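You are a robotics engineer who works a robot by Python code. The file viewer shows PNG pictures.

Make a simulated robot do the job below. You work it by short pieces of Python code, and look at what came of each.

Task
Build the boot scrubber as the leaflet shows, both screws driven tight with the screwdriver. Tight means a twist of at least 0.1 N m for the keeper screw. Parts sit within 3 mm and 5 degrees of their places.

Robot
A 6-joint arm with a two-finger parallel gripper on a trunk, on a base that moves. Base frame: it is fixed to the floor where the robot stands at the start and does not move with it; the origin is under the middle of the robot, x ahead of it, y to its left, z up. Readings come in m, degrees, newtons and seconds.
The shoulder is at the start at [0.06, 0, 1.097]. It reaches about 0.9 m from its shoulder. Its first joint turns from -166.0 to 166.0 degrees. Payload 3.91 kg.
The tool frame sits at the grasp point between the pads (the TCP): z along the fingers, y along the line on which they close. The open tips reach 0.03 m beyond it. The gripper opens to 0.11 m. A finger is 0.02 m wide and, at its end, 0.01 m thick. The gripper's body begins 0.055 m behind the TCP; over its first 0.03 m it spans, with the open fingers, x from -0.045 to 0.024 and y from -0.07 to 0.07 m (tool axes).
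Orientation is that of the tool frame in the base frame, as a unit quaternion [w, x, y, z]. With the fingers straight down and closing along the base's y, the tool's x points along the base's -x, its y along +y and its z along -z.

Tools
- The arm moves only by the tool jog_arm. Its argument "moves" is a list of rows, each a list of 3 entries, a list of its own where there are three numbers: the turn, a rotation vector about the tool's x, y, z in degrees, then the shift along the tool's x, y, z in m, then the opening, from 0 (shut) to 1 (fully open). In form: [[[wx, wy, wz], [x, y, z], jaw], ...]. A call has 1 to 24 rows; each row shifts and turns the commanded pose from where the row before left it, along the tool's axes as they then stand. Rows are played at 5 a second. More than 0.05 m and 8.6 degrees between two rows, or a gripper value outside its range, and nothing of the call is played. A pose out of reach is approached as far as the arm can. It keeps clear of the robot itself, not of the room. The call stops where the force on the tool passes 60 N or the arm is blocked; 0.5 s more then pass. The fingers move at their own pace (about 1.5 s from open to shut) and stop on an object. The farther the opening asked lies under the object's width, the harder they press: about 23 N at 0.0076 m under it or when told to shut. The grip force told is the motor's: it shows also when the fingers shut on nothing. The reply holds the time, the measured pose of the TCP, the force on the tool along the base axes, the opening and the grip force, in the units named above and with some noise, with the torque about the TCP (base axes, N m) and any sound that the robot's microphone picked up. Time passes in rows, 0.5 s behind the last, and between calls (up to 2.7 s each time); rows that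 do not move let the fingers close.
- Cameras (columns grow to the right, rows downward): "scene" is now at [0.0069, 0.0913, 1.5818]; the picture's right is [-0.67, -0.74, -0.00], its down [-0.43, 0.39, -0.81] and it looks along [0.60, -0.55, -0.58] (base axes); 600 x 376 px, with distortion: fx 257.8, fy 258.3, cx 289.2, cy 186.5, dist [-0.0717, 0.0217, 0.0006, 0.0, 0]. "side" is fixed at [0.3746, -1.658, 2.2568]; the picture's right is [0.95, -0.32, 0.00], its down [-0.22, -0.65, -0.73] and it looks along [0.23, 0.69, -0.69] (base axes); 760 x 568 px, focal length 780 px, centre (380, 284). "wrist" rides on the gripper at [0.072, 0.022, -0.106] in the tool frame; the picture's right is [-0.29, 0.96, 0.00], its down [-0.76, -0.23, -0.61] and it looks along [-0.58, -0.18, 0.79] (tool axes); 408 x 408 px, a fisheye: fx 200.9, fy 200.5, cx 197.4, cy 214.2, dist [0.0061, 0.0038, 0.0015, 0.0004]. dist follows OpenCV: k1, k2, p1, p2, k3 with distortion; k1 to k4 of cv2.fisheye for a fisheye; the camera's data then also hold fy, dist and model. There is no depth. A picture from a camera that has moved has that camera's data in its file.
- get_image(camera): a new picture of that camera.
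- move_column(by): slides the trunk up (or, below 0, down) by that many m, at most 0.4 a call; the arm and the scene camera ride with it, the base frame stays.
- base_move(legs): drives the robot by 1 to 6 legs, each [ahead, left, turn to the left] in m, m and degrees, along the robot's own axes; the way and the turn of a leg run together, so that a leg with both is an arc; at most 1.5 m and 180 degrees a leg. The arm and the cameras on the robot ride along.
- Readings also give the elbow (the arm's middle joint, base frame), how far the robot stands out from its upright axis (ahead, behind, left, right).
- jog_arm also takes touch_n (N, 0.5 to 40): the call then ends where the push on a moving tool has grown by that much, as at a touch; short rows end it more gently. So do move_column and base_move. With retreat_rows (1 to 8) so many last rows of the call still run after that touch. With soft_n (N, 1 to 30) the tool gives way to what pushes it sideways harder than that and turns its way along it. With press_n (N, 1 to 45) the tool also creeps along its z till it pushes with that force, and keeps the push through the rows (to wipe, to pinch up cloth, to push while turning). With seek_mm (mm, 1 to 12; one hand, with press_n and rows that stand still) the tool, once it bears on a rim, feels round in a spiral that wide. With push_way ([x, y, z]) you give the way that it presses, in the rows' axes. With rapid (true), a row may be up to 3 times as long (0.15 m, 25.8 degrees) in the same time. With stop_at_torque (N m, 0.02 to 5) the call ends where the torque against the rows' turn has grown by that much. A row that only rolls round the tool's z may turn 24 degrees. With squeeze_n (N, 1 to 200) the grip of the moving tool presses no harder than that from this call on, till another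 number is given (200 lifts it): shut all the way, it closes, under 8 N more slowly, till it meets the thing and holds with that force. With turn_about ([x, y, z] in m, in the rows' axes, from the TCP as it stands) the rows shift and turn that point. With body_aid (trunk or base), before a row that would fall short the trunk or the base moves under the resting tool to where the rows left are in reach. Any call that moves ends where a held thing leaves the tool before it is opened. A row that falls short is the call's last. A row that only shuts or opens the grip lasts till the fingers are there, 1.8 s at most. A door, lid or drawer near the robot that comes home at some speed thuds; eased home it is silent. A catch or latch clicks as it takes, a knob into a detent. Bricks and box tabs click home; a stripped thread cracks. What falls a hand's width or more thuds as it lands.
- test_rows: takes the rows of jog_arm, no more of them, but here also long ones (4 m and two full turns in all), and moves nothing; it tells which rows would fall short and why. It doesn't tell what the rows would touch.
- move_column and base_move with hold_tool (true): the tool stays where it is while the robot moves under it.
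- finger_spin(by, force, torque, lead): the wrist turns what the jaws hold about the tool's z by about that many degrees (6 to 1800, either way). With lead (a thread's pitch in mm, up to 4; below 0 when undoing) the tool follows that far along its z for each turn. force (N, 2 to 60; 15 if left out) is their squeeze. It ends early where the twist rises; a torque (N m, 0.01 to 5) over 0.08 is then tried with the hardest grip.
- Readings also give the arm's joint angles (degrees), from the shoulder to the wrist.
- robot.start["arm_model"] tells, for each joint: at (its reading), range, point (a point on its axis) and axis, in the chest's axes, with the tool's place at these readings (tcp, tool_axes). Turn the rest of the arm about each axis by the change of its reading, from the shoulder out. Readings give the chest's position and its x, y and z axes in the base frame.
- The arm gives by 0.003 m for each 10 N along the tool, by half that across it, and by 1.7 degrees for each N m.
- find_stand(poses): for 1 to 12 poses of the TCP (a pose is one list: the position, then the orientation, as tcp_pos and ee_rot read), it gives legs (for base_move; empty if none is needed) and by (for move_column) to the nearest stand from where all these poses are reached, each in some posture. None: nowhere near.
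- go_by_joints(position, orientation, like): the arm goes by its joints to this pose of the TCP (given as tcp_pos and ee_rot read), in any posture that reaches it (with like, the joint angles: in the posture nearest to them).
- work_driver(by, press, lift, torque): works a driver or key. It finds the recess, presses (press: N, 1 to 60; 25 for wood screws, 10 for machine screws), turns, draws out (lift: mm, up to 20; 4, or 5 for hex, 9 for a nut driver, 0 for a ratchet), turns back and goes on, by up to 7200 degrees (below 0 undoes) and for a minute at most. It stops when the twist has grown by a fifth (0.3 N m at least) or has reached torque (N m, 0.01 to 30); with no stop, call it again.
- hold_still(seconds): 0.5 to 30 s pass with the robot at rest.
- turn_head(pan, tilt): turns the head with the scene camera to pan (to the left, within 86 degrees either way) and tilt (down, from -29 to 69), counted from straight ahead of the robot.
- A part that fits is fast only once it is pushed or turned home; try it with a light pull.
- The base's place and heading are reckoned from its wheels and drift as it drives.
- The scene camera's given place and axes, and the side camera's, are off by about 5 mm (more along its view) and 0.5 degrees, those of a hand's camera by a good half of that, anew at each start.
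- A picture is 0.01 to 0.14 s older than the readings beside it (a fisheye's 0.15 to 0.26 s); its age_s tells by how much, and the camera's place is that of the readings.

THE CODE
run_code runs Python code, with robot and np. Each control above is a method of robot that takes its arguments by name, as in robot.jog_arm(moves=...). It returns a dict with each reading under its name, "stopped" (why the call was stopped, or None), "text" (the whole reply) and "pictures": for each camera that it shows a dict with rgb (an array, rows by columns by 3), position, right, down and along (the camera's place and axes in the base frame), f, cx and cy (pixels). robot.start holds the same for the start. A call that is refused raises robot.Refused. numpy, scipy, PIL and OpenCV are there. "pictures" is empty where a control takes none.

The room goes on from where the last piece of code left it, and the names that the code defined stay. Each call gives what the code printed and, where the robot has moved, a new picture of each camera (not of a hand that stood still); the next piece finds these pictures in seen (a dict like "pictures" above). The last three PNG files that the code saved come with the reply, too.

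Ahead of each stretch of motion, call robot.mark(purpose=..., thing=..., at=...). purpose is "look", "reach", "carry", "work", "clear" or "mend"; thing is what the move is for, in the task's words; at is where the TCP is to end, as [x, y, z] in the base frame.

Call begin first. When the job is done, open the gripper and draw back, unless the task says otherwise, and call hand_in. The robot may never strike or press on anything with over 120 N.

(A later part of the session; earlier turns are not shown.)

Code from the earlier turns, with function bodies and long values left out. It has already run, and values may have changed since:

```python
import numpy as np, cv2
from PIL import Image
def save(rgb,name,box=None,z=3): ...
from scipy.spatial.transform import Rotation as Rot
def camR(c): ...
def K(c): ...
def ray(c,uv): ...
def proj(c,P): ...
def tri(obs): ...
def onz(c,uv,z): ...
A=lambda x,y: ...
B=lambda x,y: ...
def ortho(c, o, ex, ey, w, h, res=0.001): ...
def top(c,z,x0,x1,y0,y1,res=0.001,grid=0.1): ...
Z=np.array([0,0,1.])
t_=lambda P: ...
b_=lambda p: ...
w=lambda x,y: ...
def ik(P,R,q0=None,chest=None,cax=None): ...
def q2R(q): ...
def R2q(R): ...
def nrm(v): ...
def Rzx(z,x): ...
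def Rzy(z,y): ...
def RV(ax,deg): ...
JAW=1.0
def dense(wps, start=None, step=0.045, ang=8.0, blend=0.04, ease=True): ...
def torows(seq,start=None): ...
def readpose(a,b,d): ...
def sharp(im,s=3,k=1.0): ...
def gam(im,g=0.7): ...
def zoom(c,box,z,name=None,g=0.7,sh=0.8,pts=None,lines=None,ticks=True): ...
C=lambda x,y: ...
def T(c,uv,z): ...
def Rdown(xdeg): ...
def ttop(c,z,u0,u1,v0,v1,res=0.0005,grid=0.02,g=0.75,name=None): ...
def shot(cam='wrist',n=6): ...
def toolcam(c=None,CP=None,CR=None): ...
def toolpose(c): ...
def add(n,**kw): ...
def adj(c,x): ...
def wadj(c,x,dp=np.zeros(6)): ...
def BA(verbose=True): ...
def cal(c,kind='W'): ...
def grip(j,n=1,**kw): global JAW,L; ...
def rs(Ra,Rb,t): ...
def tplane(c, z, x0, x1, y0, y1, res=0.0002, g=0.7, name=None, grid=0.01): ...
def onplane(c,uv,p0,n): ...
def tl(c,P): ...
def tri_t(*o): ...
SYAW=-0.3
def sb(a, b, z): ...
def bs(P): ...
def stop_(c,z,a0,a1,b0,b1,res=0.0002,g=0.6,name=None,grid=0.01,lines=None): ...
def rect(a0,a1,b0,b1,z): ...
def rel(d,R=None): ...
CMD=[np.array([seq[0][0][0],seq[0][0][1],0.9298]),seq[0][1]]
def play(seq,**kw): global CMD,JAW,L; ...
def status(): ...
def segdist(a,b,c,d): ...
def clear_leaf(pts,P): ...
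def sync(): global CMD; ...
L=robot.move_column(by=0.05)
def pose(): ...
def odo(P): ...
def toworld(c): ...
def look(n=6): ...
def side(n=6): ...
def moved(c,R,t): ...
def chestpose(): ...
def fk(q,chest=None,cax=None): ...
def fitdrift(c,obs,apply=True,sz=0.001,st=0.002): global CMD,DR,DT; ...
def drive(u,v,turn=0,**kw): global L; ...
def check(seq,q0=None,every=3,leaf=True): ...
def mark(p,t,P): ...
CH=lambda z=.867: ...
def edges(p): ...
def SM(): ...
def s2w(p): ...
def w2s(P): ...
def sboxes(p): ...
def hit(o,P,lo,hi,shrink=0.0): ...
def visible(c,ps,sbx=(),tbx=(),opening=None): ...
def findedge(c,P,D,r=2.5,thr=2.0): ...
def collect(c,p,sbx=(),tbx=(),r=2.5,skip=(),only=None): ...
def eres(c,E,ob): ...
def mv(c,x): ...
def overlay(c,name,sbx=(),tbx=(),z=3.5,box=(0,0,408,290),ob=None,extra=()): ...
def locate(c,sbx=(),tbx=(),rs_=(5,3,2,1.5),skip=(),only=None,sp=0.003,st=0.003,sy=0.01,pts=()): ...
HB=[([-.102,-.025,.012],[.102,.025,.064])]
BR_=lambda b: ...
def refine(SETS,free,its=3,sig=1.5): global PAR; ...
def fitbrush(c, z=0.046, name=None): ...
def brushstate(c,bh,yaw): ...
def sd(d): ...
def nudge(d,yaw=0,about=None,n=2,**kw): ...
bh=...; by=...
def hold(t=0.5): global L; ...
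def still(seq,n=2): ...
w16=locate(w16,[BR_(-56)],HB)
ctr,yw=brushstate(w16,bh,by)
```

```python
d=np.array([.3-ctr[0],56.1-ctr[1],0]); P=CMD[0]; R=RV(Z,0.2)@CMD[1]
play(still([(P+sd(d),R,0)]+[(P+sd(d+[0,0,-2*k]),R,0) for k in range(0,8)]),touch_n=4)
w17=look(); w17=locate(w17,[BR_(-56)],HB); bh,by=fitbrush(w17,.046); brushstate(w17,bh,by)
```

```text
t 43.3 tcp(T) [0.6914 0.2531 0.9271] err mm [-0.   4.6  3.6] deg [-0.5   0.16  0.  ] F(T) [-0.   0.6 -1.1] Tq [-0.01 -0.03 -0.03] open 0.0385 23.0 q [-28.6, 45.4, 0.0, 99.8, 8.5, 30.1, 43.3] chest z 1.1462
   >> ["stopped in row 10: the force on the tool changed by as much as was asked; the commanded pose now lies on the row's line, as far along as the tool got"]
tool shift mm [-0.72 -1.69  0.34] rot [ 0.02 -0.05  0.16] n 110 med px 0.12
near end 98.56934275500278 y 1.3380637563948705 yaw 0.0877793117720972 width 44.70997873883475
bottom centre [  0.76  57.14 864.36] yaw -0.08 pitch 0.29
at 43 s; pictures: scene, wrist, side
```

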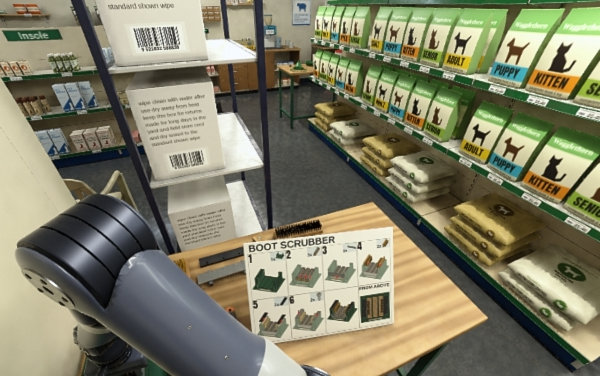

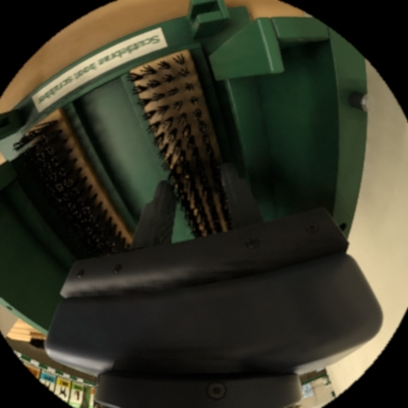

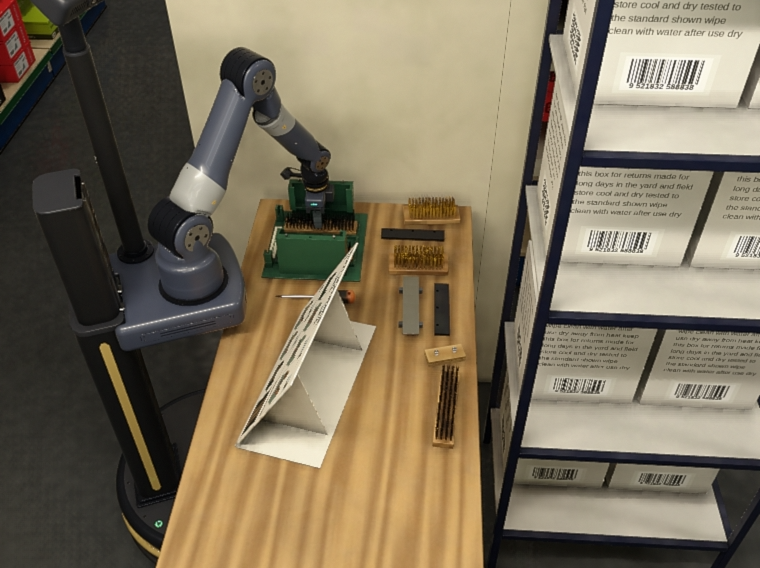

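```python
sync()
mark("clear","floor brush",CMD[0]+[0,0,0.12])
play([(CMD[0],CMD[1],0.049/0.11)]*3)
w18=locate(look(),[BR_(-56),BR_(56)],())
f=stop_(w18,0.878,-0.14,0.12,-0.11,0.12,0.0002,name='a.png',lines=CH(.878))
```

```text
t 44.3 tcp(T) [0.6912 0.2532 0.9275] err mm [-0.2  0.2  0.4] deg [0. 0. 0.] F(T) [ 0.5 -0.4  0.7] Tq [-0.01 -0.01  0.02] open 0.0494 0.0 q [-28.7, 45.4, 0.0, 99.7, 8.4, 30.2, 43.4] chest z 1.1462
   mean F(T) [-0.19 -0.26  0.02]
tool shift mm [-0.77 -1.69  0.17] rot [ 0.02 -0.06  0.19] n 113 med px 0.12
at 44 s; pictures: scene, wrist, side, a.png
```

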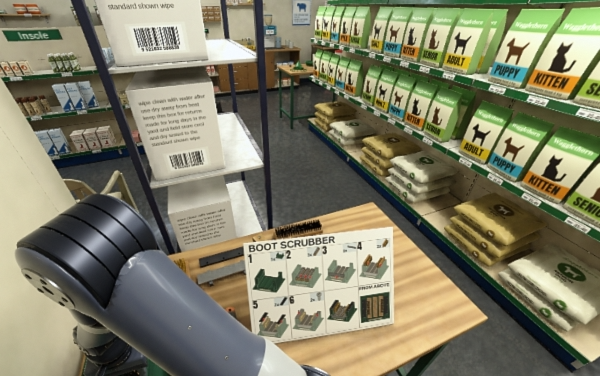

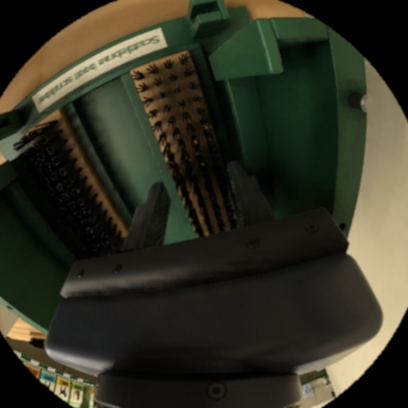

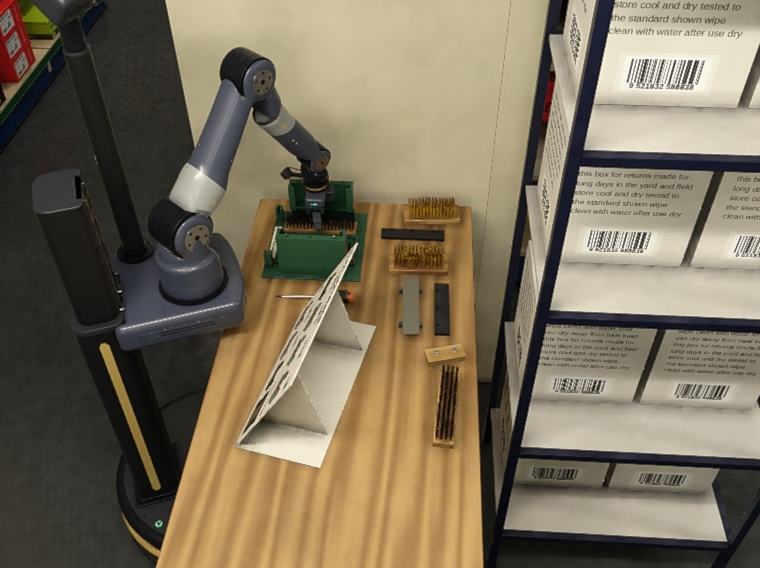

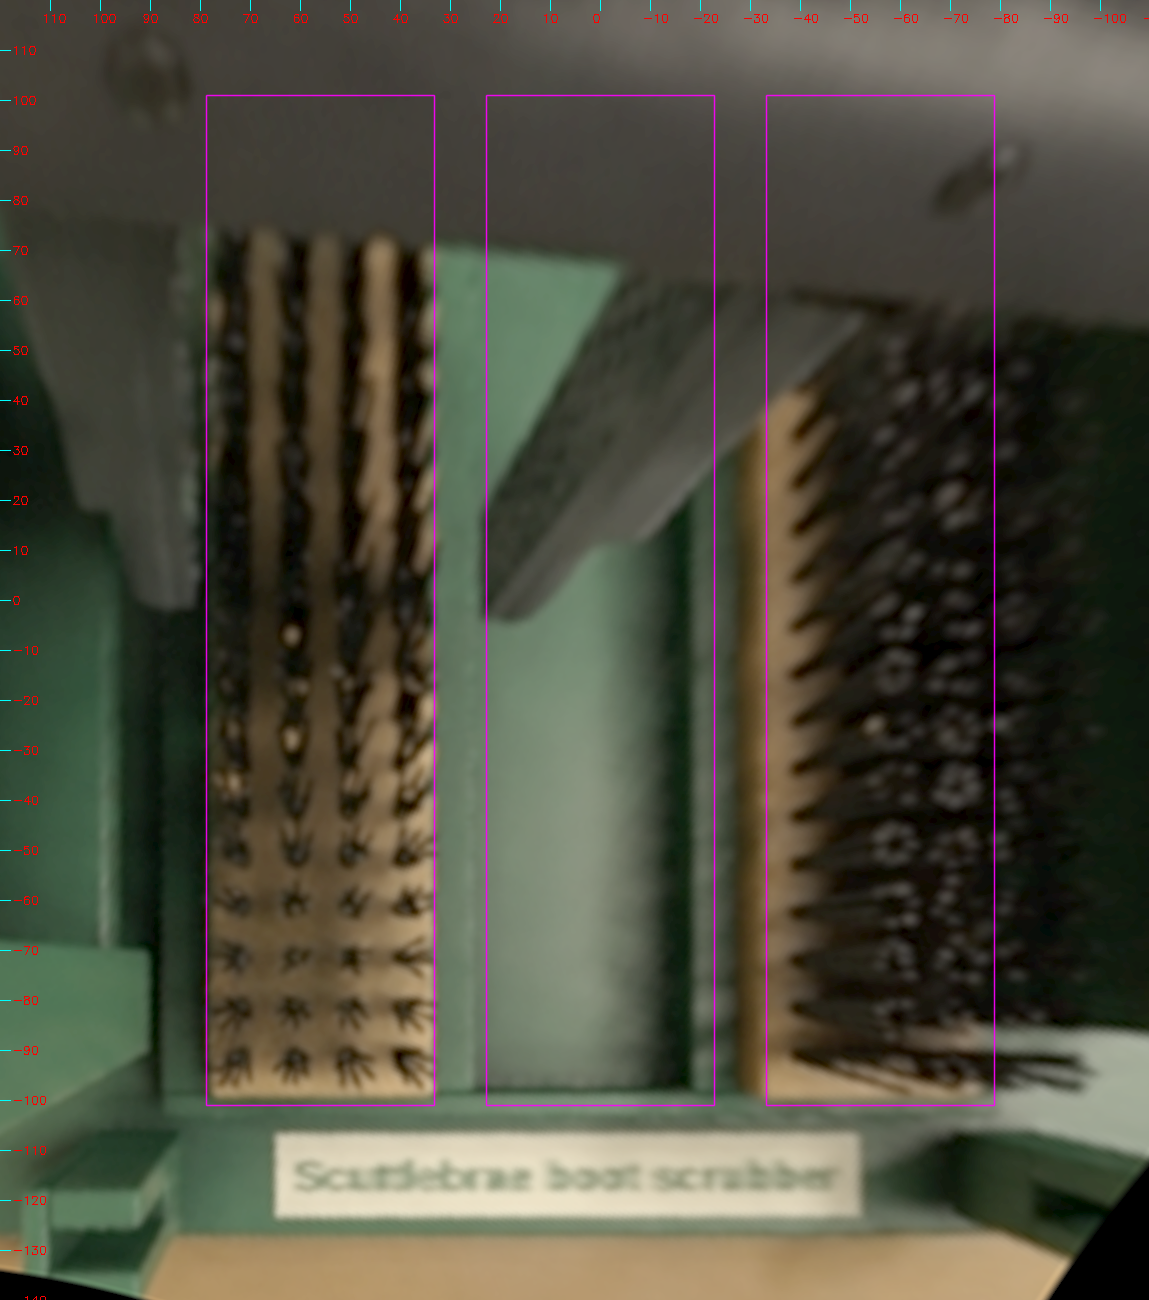

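```python
R0=CMD[1];P0=CMD[0]; Rg=Rdown(84.6); Pg=b_([1.036,-0.339,0.955])
seq=dense([(P0-R0[:,2]*0.12,R0,0.049/.11,0.04),(b_([0.97,0.03,1.07]),Rdown(110),0.55,0.1),(b_([1.03,-0.31,1.0]),Rg,0.55,0.04),(Pg,Rg,0.55)])
check(seq)
mark("reach","floor brush",Pg-[0,0,0.04])
play(still(seq))
w19=look()
f=ttop(w19,0.869,0.98,1.09,-0.44,-0.2,0.0002,name='a.png',grid=0.01)
```

```text
0 tcp [0.691 0.25  0.951] q [-29.  42.   0. 100.   8.  34.  44.] e 0.0 elbow [0.573 0.087 1.437] wrist [0.692 0.227 1.154] leaf 0.338
3 tcp [0.72  0.218 1.049] q [-23.  29.   0.  98.   5.  49.  48.] e 0.0 elbow [0.539 0.023 1.478] wrist [0.719 0.197 1.252] leaf 0.313
6 tcp [0.811 0.15  1.056] q [-9. 33.  0. 90.  4. 54. 58.] e 0.0 elbow [0.578 0.003 1.469] wrist [0.808 0.136 1.261] leaf 0.229
9 tcp [0.902 0.08  1.064] q [ 3. 40.  0. 77.  1. 62. 71.] e 0.0 elbow [ 0.628 -0.016  1.446] wrist [0.9   0.075 1.269] leaf 0.178
12 tcp [ 0.97  -0.009  1.06 ] q [14. 47.  0. 65.  0. 68. 80.] e 0.0 elbow [ 0.672 -0.049  1.418] wrist [ 0.97  -0.009  1.265] leaf 0.16
15 tcp [ 0.999 -0.133  1.037] q [26. 52.  0. 59.  0. 68. 77.] e 0.0 elbow [ 0.698 -0.106  1.393] wrist [ 0.999 -0.133  1.242] leaf 0.177
18 tcp [ 1.021 -0.257  1.011] q [38. 61.  0. 46.  0. 72. 75.] e 0.0 elbow [ 0.723 -0.169  1.347] wrist [ 1.021 -0.257  1.216] leaf 0.179
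21 tcp [ 1.036 -0.339  0.955] q [44. 74.  0. 31.  0. 75. 72.] e 0.0 elbow [ 0.744 -0.215  1.276] wrist [ 1.036 -0.339  1.16 ] leaf 0.131
t 49.8 tcp(T) [ 1.0337 -0.3412  0.9518] err mm [-2.3 -2.2 -3.2] deg [ 0.14  0.18 -0.24] F(T) [0.  0.2 0.2] Tq [ 0.04 -0.    0.02] open 0.0598 0.1 q [44.4, 73.7, 0.0, 32.0, 0.0, 74.4, 72.5] chest z 1.1471
   mean F(T) [ 0.2  -0.24 -0.11]
at 50 s; pictures: scene, wrist, side, a.png
```

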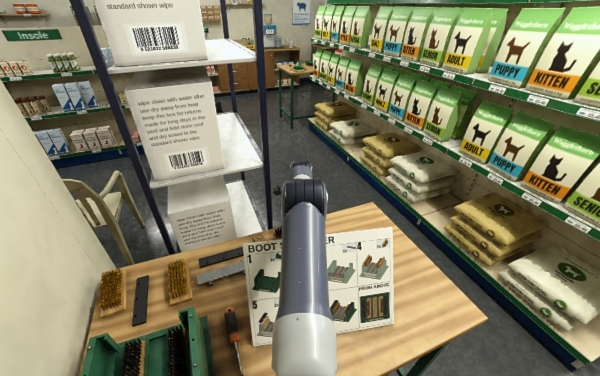

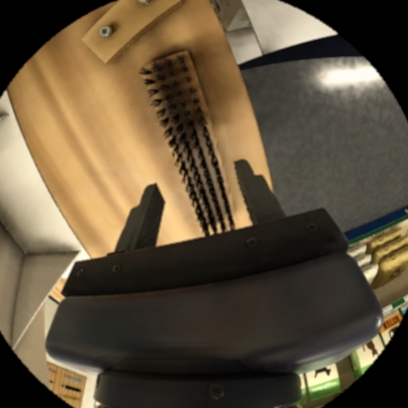

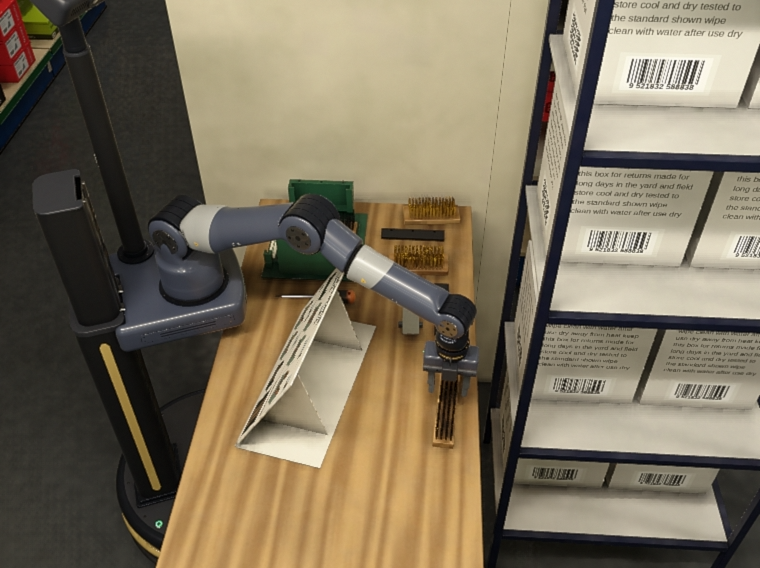

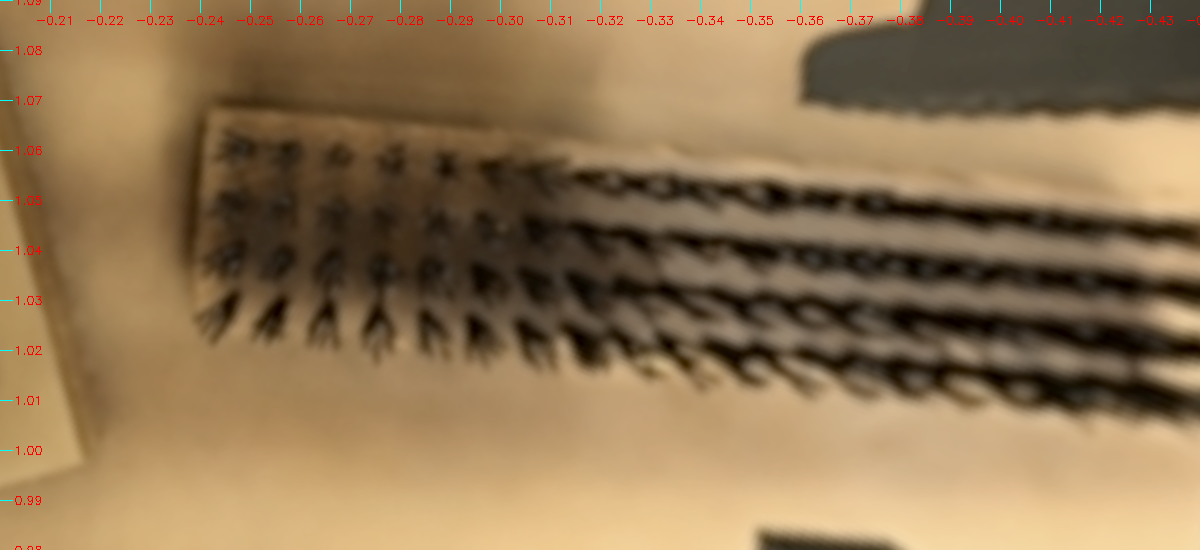

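```python
print(t_(w19['P']))
def resync(c):
    # take the commanded pose to be the measured one (rows are relative)
    global CMD
    CMD=[c['P'].copy(),c['R'].copy()]
resync(w19)
Rg=Rdown(84.8); Pg=b_([1.0378,-0.340,0.9155])
play(dense([(Pg,Rg,0.52)],step=0.022)+[(Pg,Rg,0.52)]+[(Pg,Rg,0.0)]*3)
assert L['gripper_force']>15 and .036<L['opening']<.042
R0=CMD[1]; Rp=Rdown(180+SYAW); BH=np.array([-0.0005,0.001,0.0625])
Pp=sb(0,0,0.879)-Rp@BH
seq=dense([(b_([1.03,-0.335,0.99]),R0,0,0.04),(b_([0.965,-0.02,1.075]),Rdown(95),0,0.08),(b_([0.75,0.19,1.085]),Rp,0,0.04),(b_([0.693,0.2,1.04]),Rp,0,0.03),(Pp,Rp,0)])
check(seq,every=6)
mark("carry","floor brush",Pp-[0,0,0.015])
play(still(seq,3))
w20=locate(look(),[BR_(-56),BR_(56)],HB); bh,by=fitbrush(w20,.0465); ctr,yw=brushstate(w20,bh,by)
overlay(w20,'a.png',[BR_(-56),BR_(56)],HB);
```

```text
[ 1.0358 -0.3433  0.9512]
t 51.9 tcp(T) [ 1.0355 -0.3386  0.9162] err mm [-2.3  1.4  0.7] deg [-0.05 -0.25  0.23] F(T) [0.4 0.4 0. ] Tq [-0.04  0.08 -0.02] open 0.0388 22.9 q [44.1, 76.5, 0.0, 32.5, 0.0, 70.7, 72.2] chest z 1.1471
   mean F(T) [0.06 0.03 0.04]
0 tcp [ 1.035 -0.338  0.939] q [44. 75.  0. 32.  0. 73. 72.] e 0.0 elbow [ 0.747 -0.217  1.27 ] wrist [ 1.035 -0.338  1.144] leaf 0.123
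6 tcp [ 0.988 -0.129  1.045] q [26. 50.  0. 62. -0. 68. 84.] e 0.0 elbow [ 0.689 -0.105  1.404] wrist [ 0.988 -0.129  1.25 ] leaf 0.165
12 tcp [0.899 0.045 1.078] q [ 6. 37.  0. 78. -0. 64. 74.] e 0.0 elbow [ 0.619 -0.032  1.455] wrist [0.899 0.045 1.283] leaf 0.146
18 tcp [0.782 0.159 1.084] q [-13.  29.   0.  91.  -0.  60.  47.] e 0.0 elbow [0.553 0.001 1.48 ] wrist [0.782 0.159 1.289] leaf 0.247
24 tcp [0.692 0.2   0.942] q [-26.  41.   0. 104.  -0.  35.  48.] e 0.0 elbow [0.579 0.077 1.44 ] wrist [0.692 0.2   1.147] leaf 0.314
t 58.9 tcp(T) [0.6894 0.2003 0.9407] err mm [-2.9  0.8 -0.8] deg [-0.2  -0.15 -0.31] F(T) [ 0.5  0.2 -1.6] Tq [-0.01 -0.01  0.  ] open 0.0388 22.1 q [-26.3, 41.3, 0.0, 103.9, -0.2, 34.7, 48.3] chest z 1.1465
   mean F(T) [ 0.04 -0.27 -1.81]
tool shift mm [-0.57 -1.64  1.18] rot [ 0.05 -0.06  0.16] n 116 med px 0.09
near end 100.10677883435105 y 1.2663485105932182 yaw 0.18565804663889476 width 44.50633017713888
bottom centre [ -1.32  -0.99 878.2 ] yaw -0.27 pitch -0.0
at 59 s; pictures: scene, wrist, side, a.png
```

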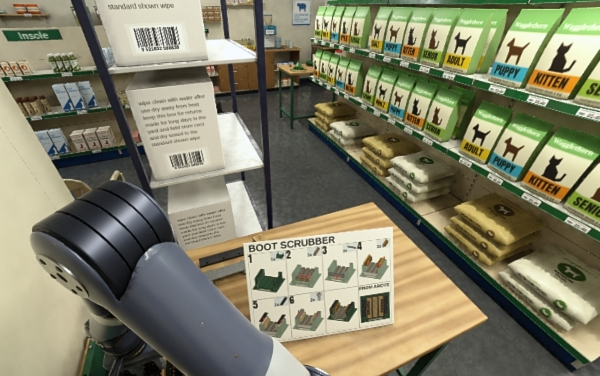

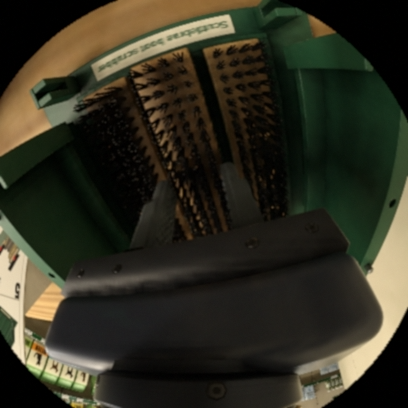

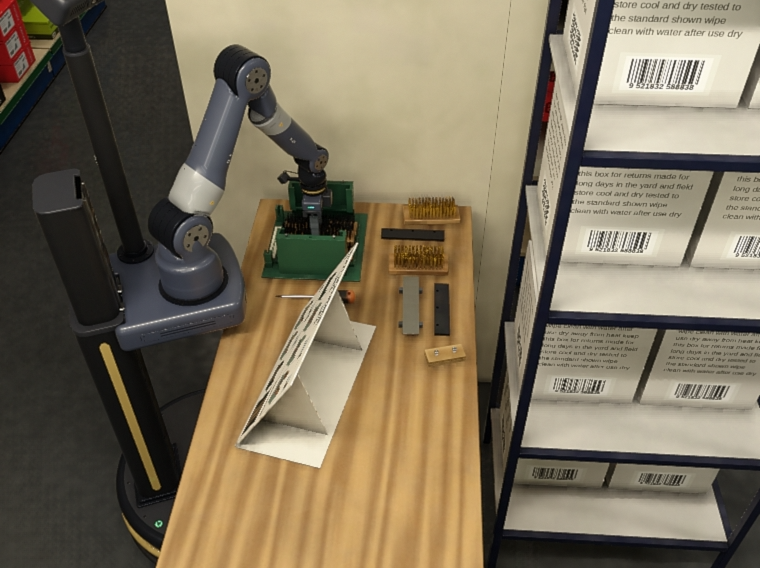

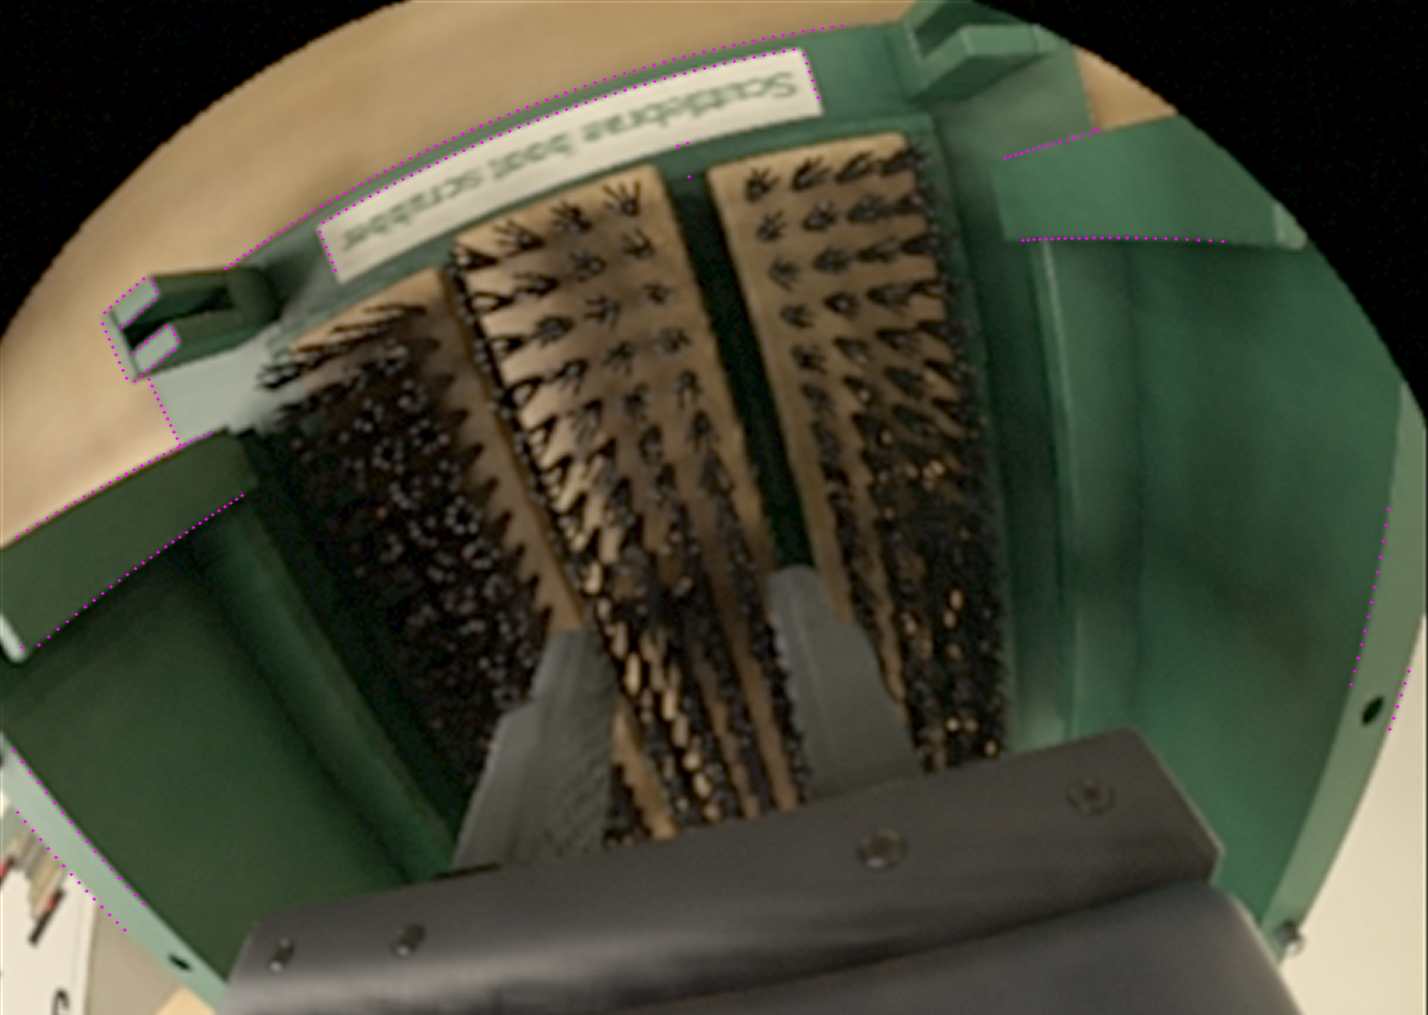

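```python
d=np.array([.5-ctr[0],0.2-ctr[1],0]); P=CMD[0]; R=RV(Z,-yw)@CMD[1]
play([(P+sd(d+[0,0,-2]),R,0)]*2+[(P+sd(d+[0,0,-2*k]),R,0) for k in range(2,12)],touch_n=4)
w21=locate(look(),[BR_(-56),BR_(56)],HB); bh,by=fitbrush(w21,.0465); ctr,yw=brushstate(w21,bh,by)
```

```text
t 60.6 tcp(T) [0.6904 0.2019 0.9347] err mm [-3.7  1.2  0. ] deg [-0.23 -0.04 -0.11] F(T) [-1.  -1.3 -1.1] Tq [-0.03 -0.   -0.08] open 0.0388 23.0 q [-26.2, 42.4, 0.0, 103.4, -0.2, 34.3, 47.9] chest z 1.1465
   >> ["stopped in row 6: the force on the tool changed by as much as was asked; the commanded pose now lies on the row's line, as far along as the tool got"]
tool shift mm [ 0.76 -2.32  0.11] rot [-0.08 -0.08  0.2 ] n 99 med px 0.1
near end 100.20447003882367 y 1.3435390401004736 yaw 0.19385009134703418 width 44.44717000553638
bottom centre [  0.85  -0.17 872.45] yaw 0.07 pitch 0.01
at 61 s; pictures: scene, wrist, side
```

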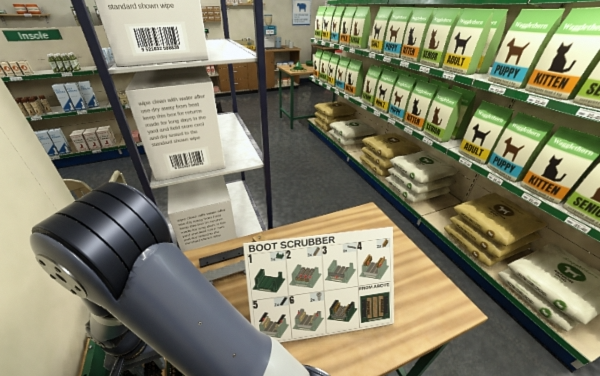

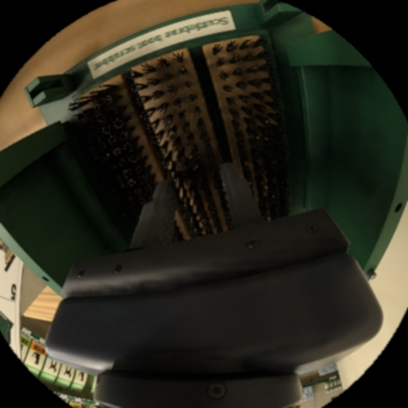

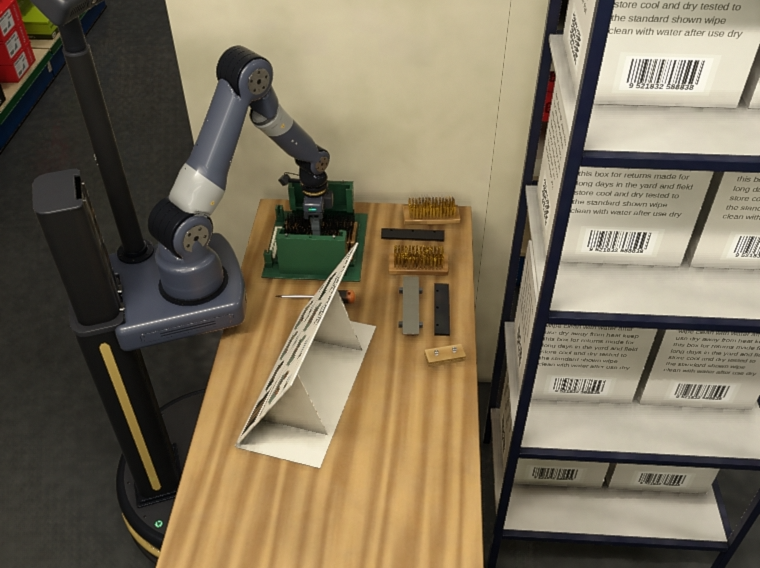

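```python
d=np.array([-.7,0.0,0]); P=CMD[0]; R=CMD[1]
play([(P+sd(d+[0,0,1]),R,0)]*2+[(P+sd(d+[0,0,-1.5*k]),R,0) for k in range(0,10)],touch_n=4)
w21=locate(look(),[BR_(-56),BR_(56)],HB); bh,by=fitbrush(w21,.0465); ctr,yw=brushstate(w21,bh,by)
```

```text
t 62.3 tcp(T) [0.6916 0.2019 0.9341] err mm [-1.8  1.2  0. ] deg [-0.23 -0.04  0.  ] F(T) [-0.8 -0.1 -1.8] Tq [-0.01 -0.02 -0.01] open 0.0388 22.9 q [-26.2, 42.5, 0.0, 103.5, -0.3, 34.1, 47.8] chest z 1.1465
   >> ["stopped in row 6: the force on the tool changed by as much as was asked; the commanded pose now lies on the row's line, as far along as the tool got"]
tool shift mm [ 0.88 -1.75  0.56] rot [-0.01 -0.08  0.26] n 100 med px 0.1
near end 97.63343381951111 y 0.8331414326062806 yaw -0.04734147369632431 width 45.03414557279348
bottom centre [  3.65  -0.4  871.93] yaw 0.41 pitch 0.03
at 62 s; pictures: scene, wrist, side
```

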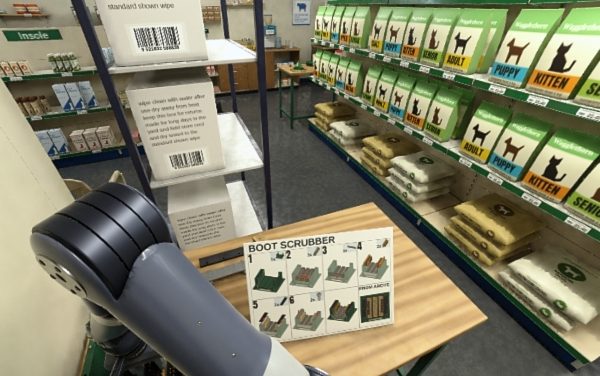

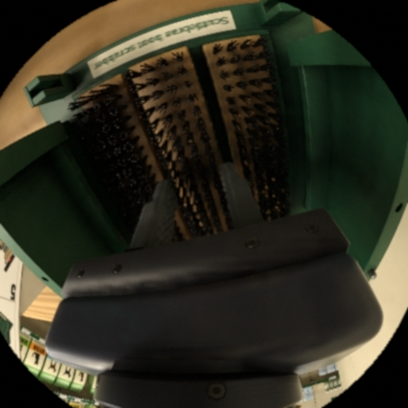

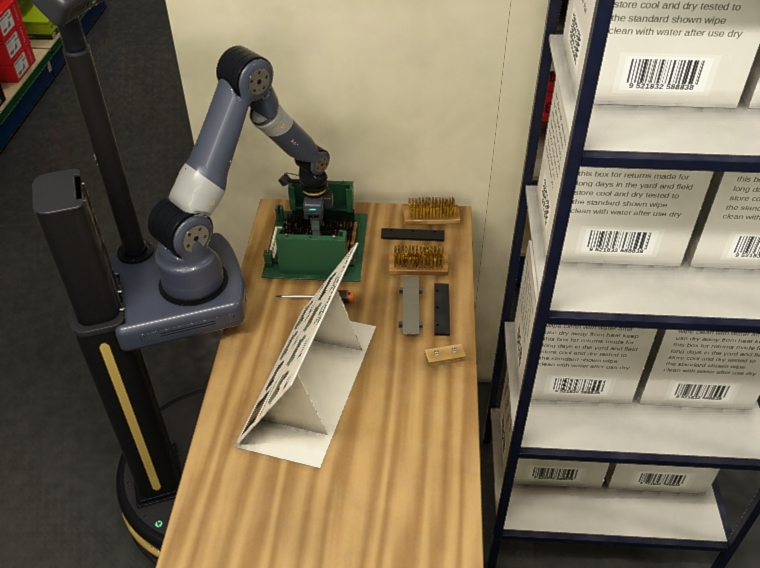

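```python
g1=tplane(w20,0.0465,-0.03,0.115,-0.045,0.045,0.00013); g2=tplane(w21,0.0465,-0.03,0.115,-0.045,0.045,0.00013)
Image.fromarray(np.hstack([g1.img,g2.img])).save('a.png')
d21=side(8); zz=zoom(d21,(262,185,372,270),13,'b.png',g=0.55)
```

```text
at 62 s; pictures: a.png, b.png
```

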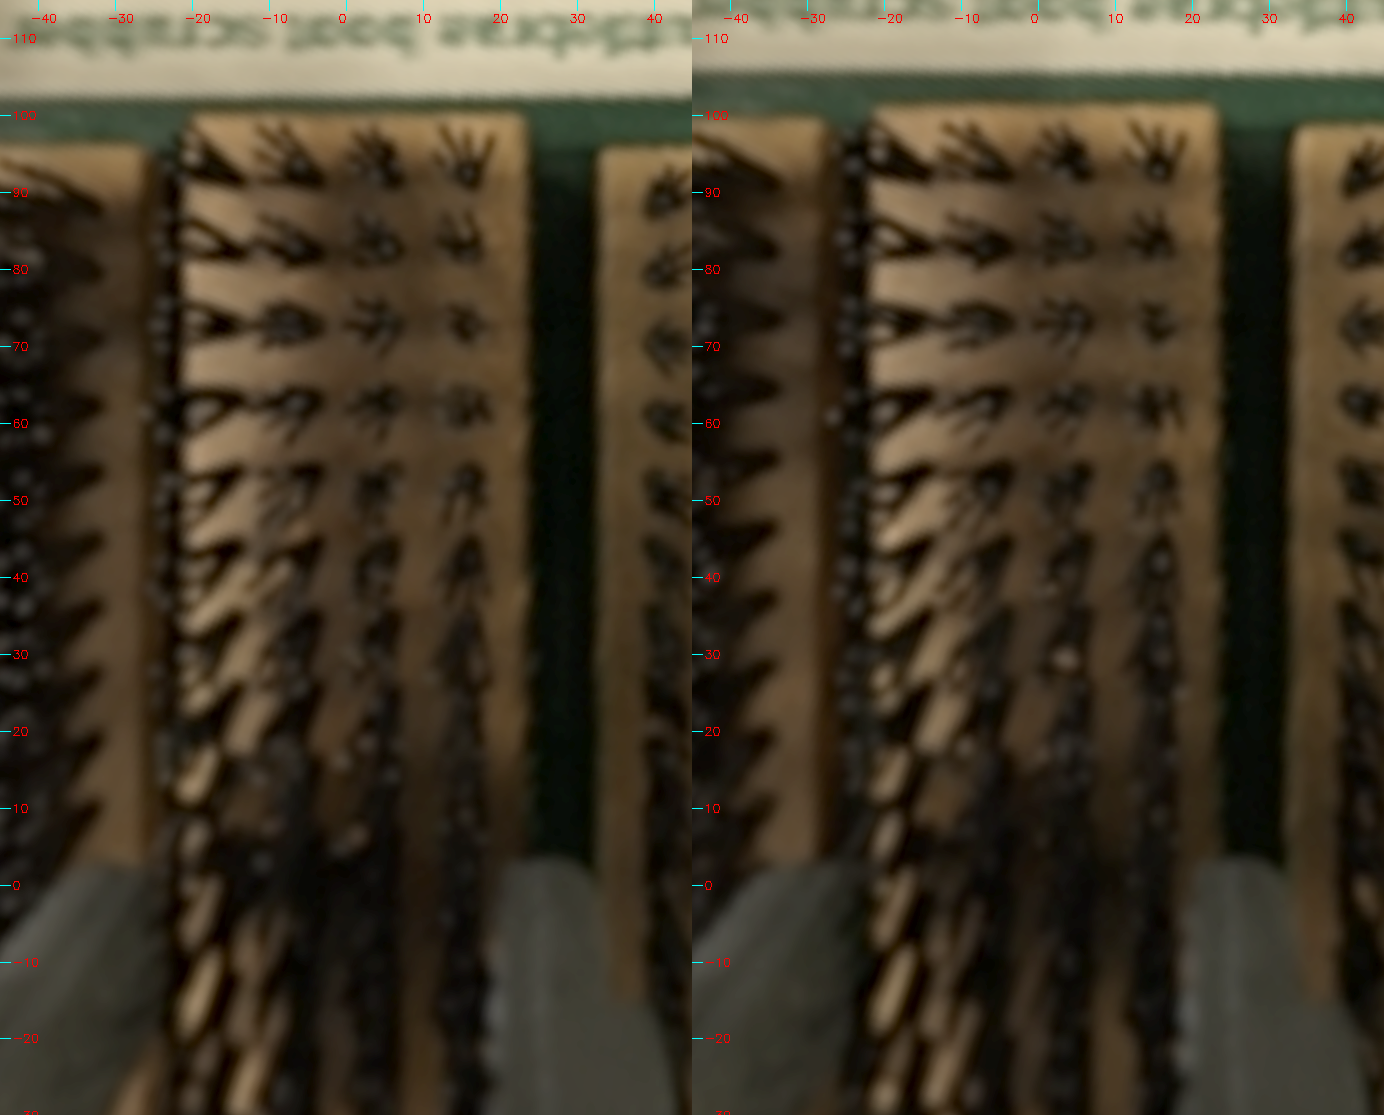

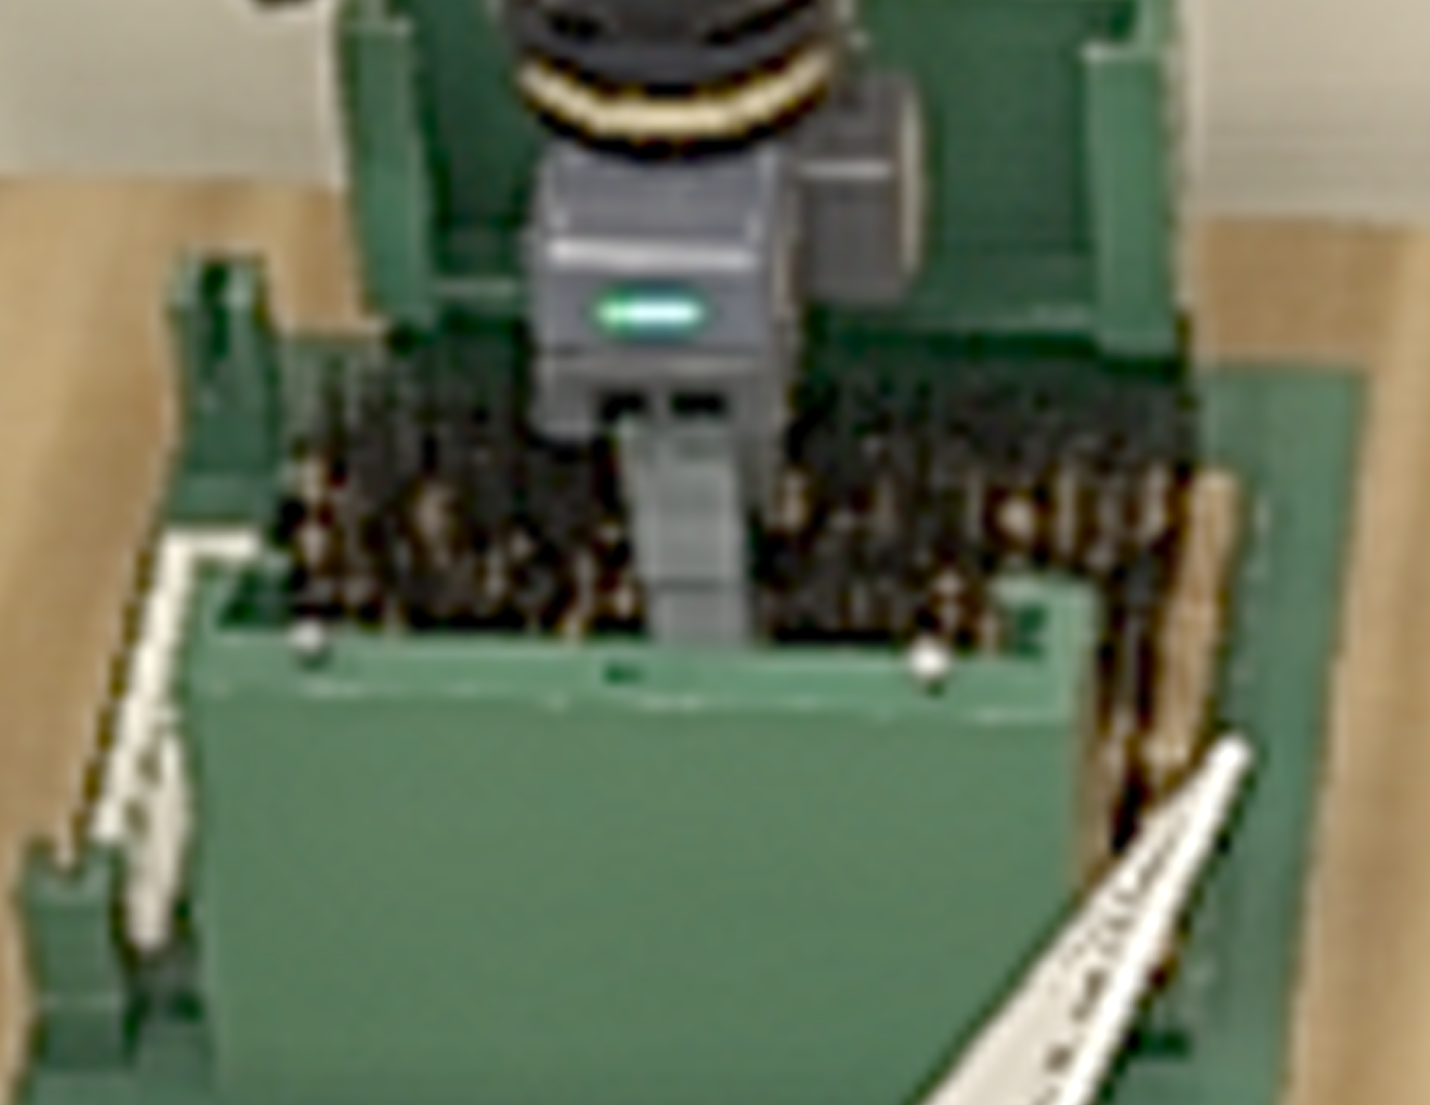

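```python
d=np.array([.9,0.4,0]); P=CMD[0]; R=CMD[1]
play([(P+sd(d+[0,0,0.3]),R,0)]*2+[(P+sd(d+[0,0,-1.5*k]),R,0) for k in range(0,10)],touch_n=5)
w22=locate(look(),[BR_(-56),BR_(56)],HB); print(w2s(w22['P']))
g2=tplane(w22,0.0465,-0.03,0.115,-0.045,0.045,0.00013,name='a.png')
```

```text
t 64.0 tcp(T) [0.6924 0.2021 0.9335] err mm [-1.9  1.   0. ] deg [-0.2  -0.15 -0.36] F(T) [ 0.9 -0.2 -1.2] Tq [-0.03 -0.03 -0.05] open 0.0388 22.6 q [-26.2, 42.7, 0.0, 103.4, -0.5, 33.8, 48.2] chest z 1.1465
   >> ["stopped in row 6: the force on the tool changed by as much as was asked; the commanded pose now lies on the row's line, as far along as the tool got"]
tool shift mm [ 0.69 -1.77  1.52] rot [-0.03 -0.08  0.15] n 96 med px 0.1
[  1.4623  -0.7032 932.9464]
at 64 s; pictures: scene, wrist, side, a.png
```

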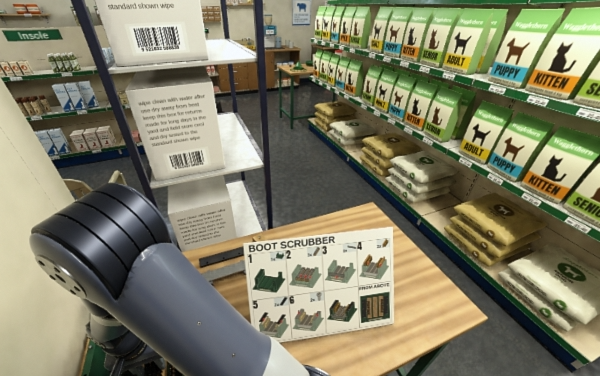

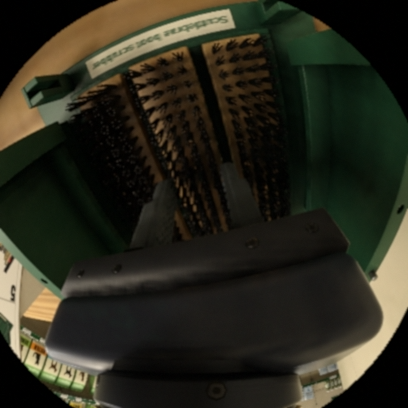

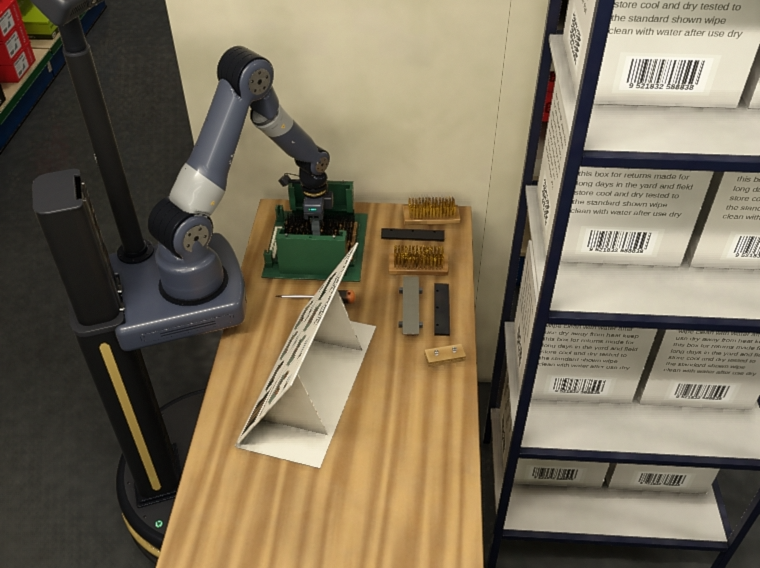

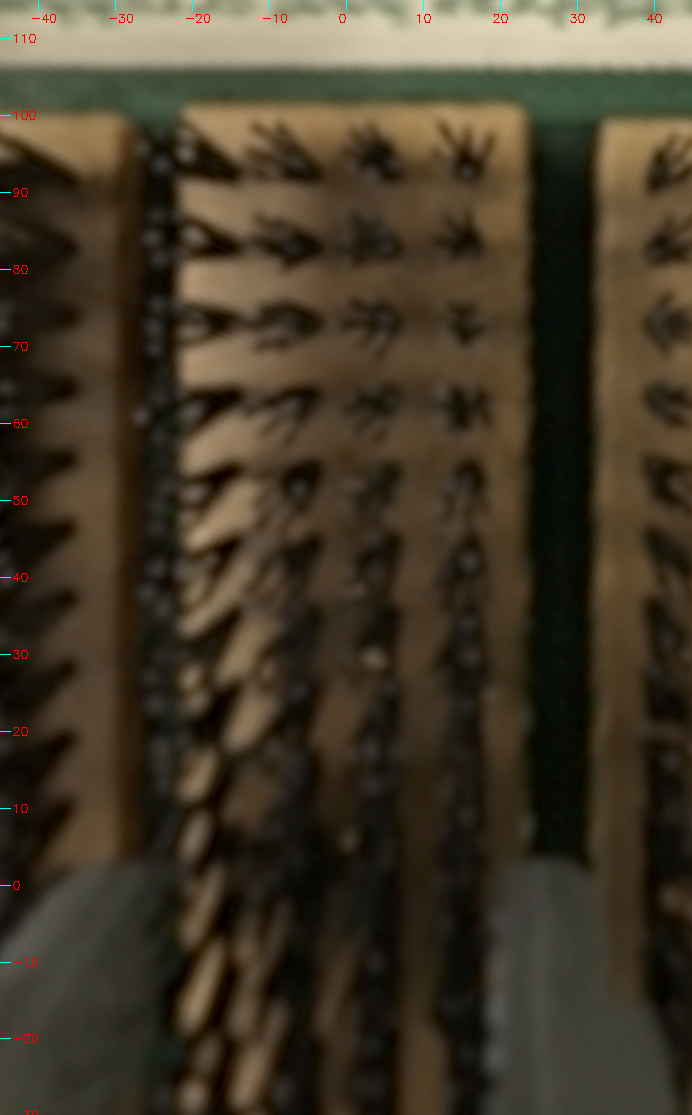

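```python
P=CMD[0]; R=CMD[1]
play([(P+sd([0,0,-1.2]),R,0)]*4)
w22=locate(look(),[BR_(-56),BR_(56)],HB); print(w2s(w22['P']), np.degrees(Rot.from_matrix(SM()[0].T@w22['R']@np.diag([-1,1,-1])).as_rotvec()))
g2=tplane(w22,0.0465,-0.03,0.115,-0.045,0.045,0.00013,name='a.png')
```

```text
t 64.8 tcp(T) [0.6925 0.2019 0.9336] err mm [-1.8  0.9  1.3] deg [ 0.15 -0.2  -0.22] F(T) [ 1.4 -2.2  1. ] Tq [-0.01  0.09 -0.19] open 0.0388 22.9 q [-26.0, 42.7, 0.0, 103.7, 0.0, 33.4, 47.5] chest z 1.1466
   mean F(T) [ 0.47 -1.05  1.41]
tool shift mm [ 0.12 -2.11  0.04] rot [ 0.05 -0.15  0.16] n 94 med px 0.09
[  1.5425  -1.1565 932.6399] [ 0.0219 -0.147   0.3018]
at 65 s; pictures: scene, wrist, side, a.png
```

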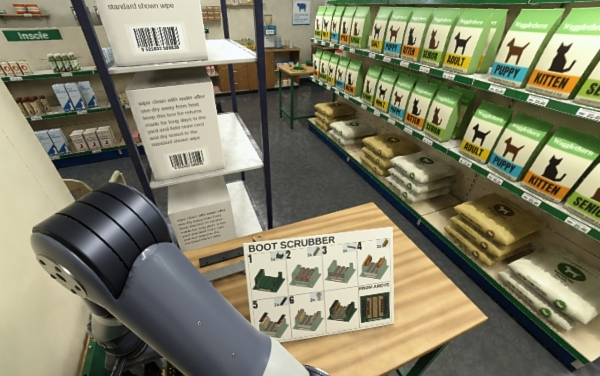

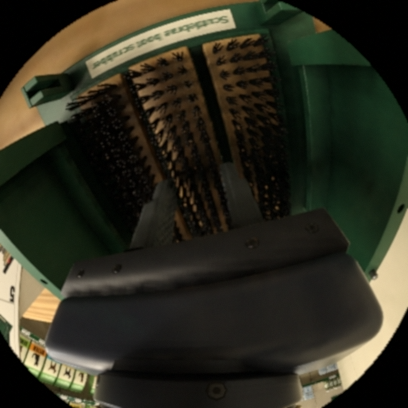

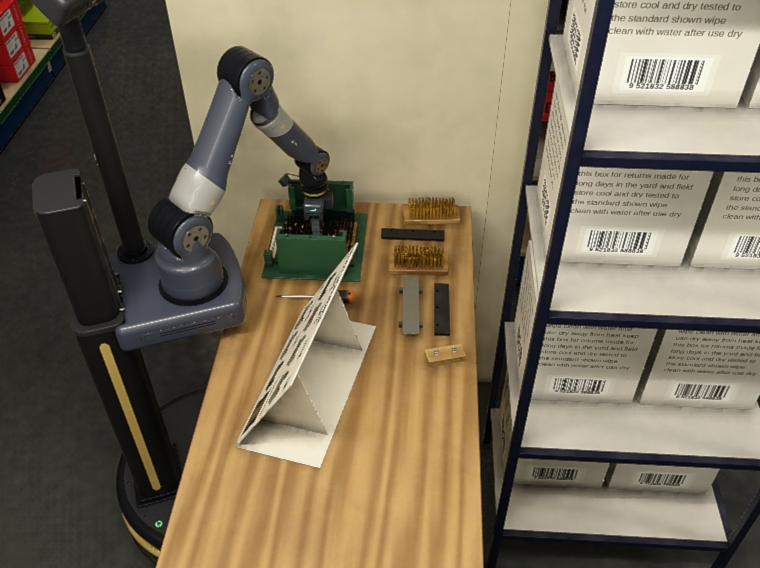

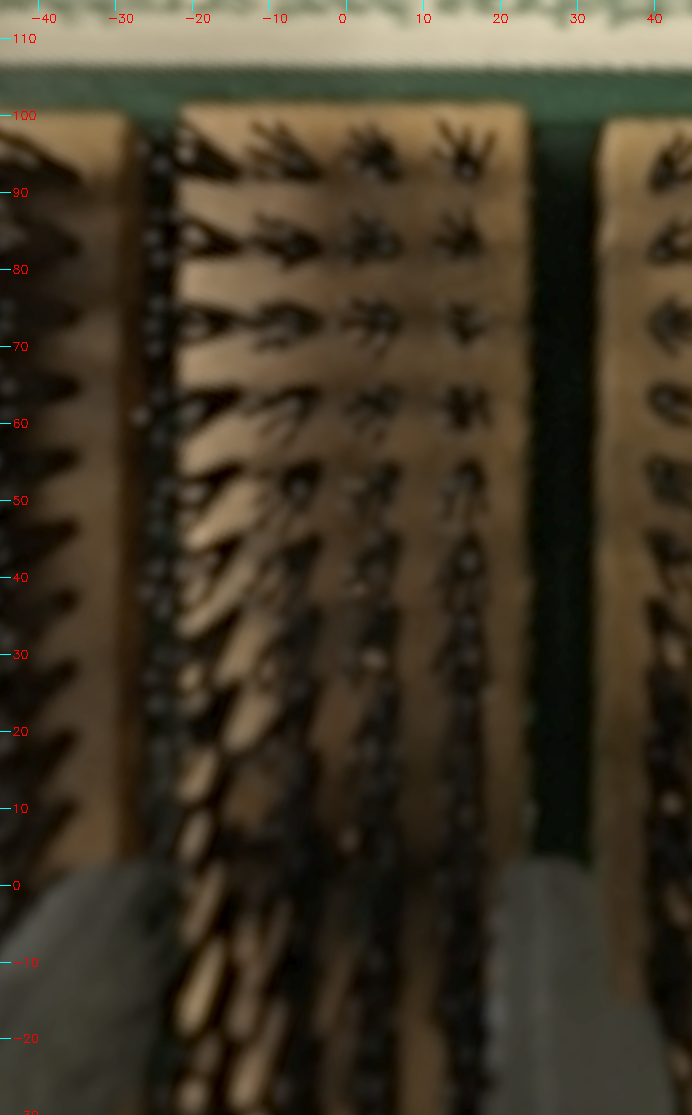

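```python
P=CMD[0]; R=CMD[1]; d=np.array([0,-0.9,0])
play([(P+sd(d+[0,0,1.0]),R,0)]*2+[(P+sd(d+[0,0,1-1.5*k]),R,0) for k in range(1,10)],touch_n=6)
w22=locate(look(),[BR_(-56),BR_(56)],HB); print(w2s(w22['P']))
g2=tplane(w22,0.0465,-0.03,0.115,-0.045,0.045,0.00013,name='a.png')
```

```text
t 67.1 tcp(T) [0.6913 0.2018 0.9273] err mm [-3.   1.6  0. ] deg [-0.07 -0.25  0.  ] F(T) [-0.6  1.4 -0.7] Tq [ 0.01 -0.11 -0.14] open 0.0388 23.3 q [-26.3, 43.5, 0.0, 103.6, -0.8, 32.7, 48.2] chest z 1.1465
   >> ["stopped in row 9: the force on the tool changed by as much as was asked; the commanded pose now lies on the row's line, as far along as the tool got"]
tool shift mm [ 1.28 -1.54  0.01] rot [-0.01 -0.07  0.15] n 86 med px 0.08
[  1.2498  -0.9349 927.0371]
at 67 s; pictures: scene, wrist, side, a.png
```

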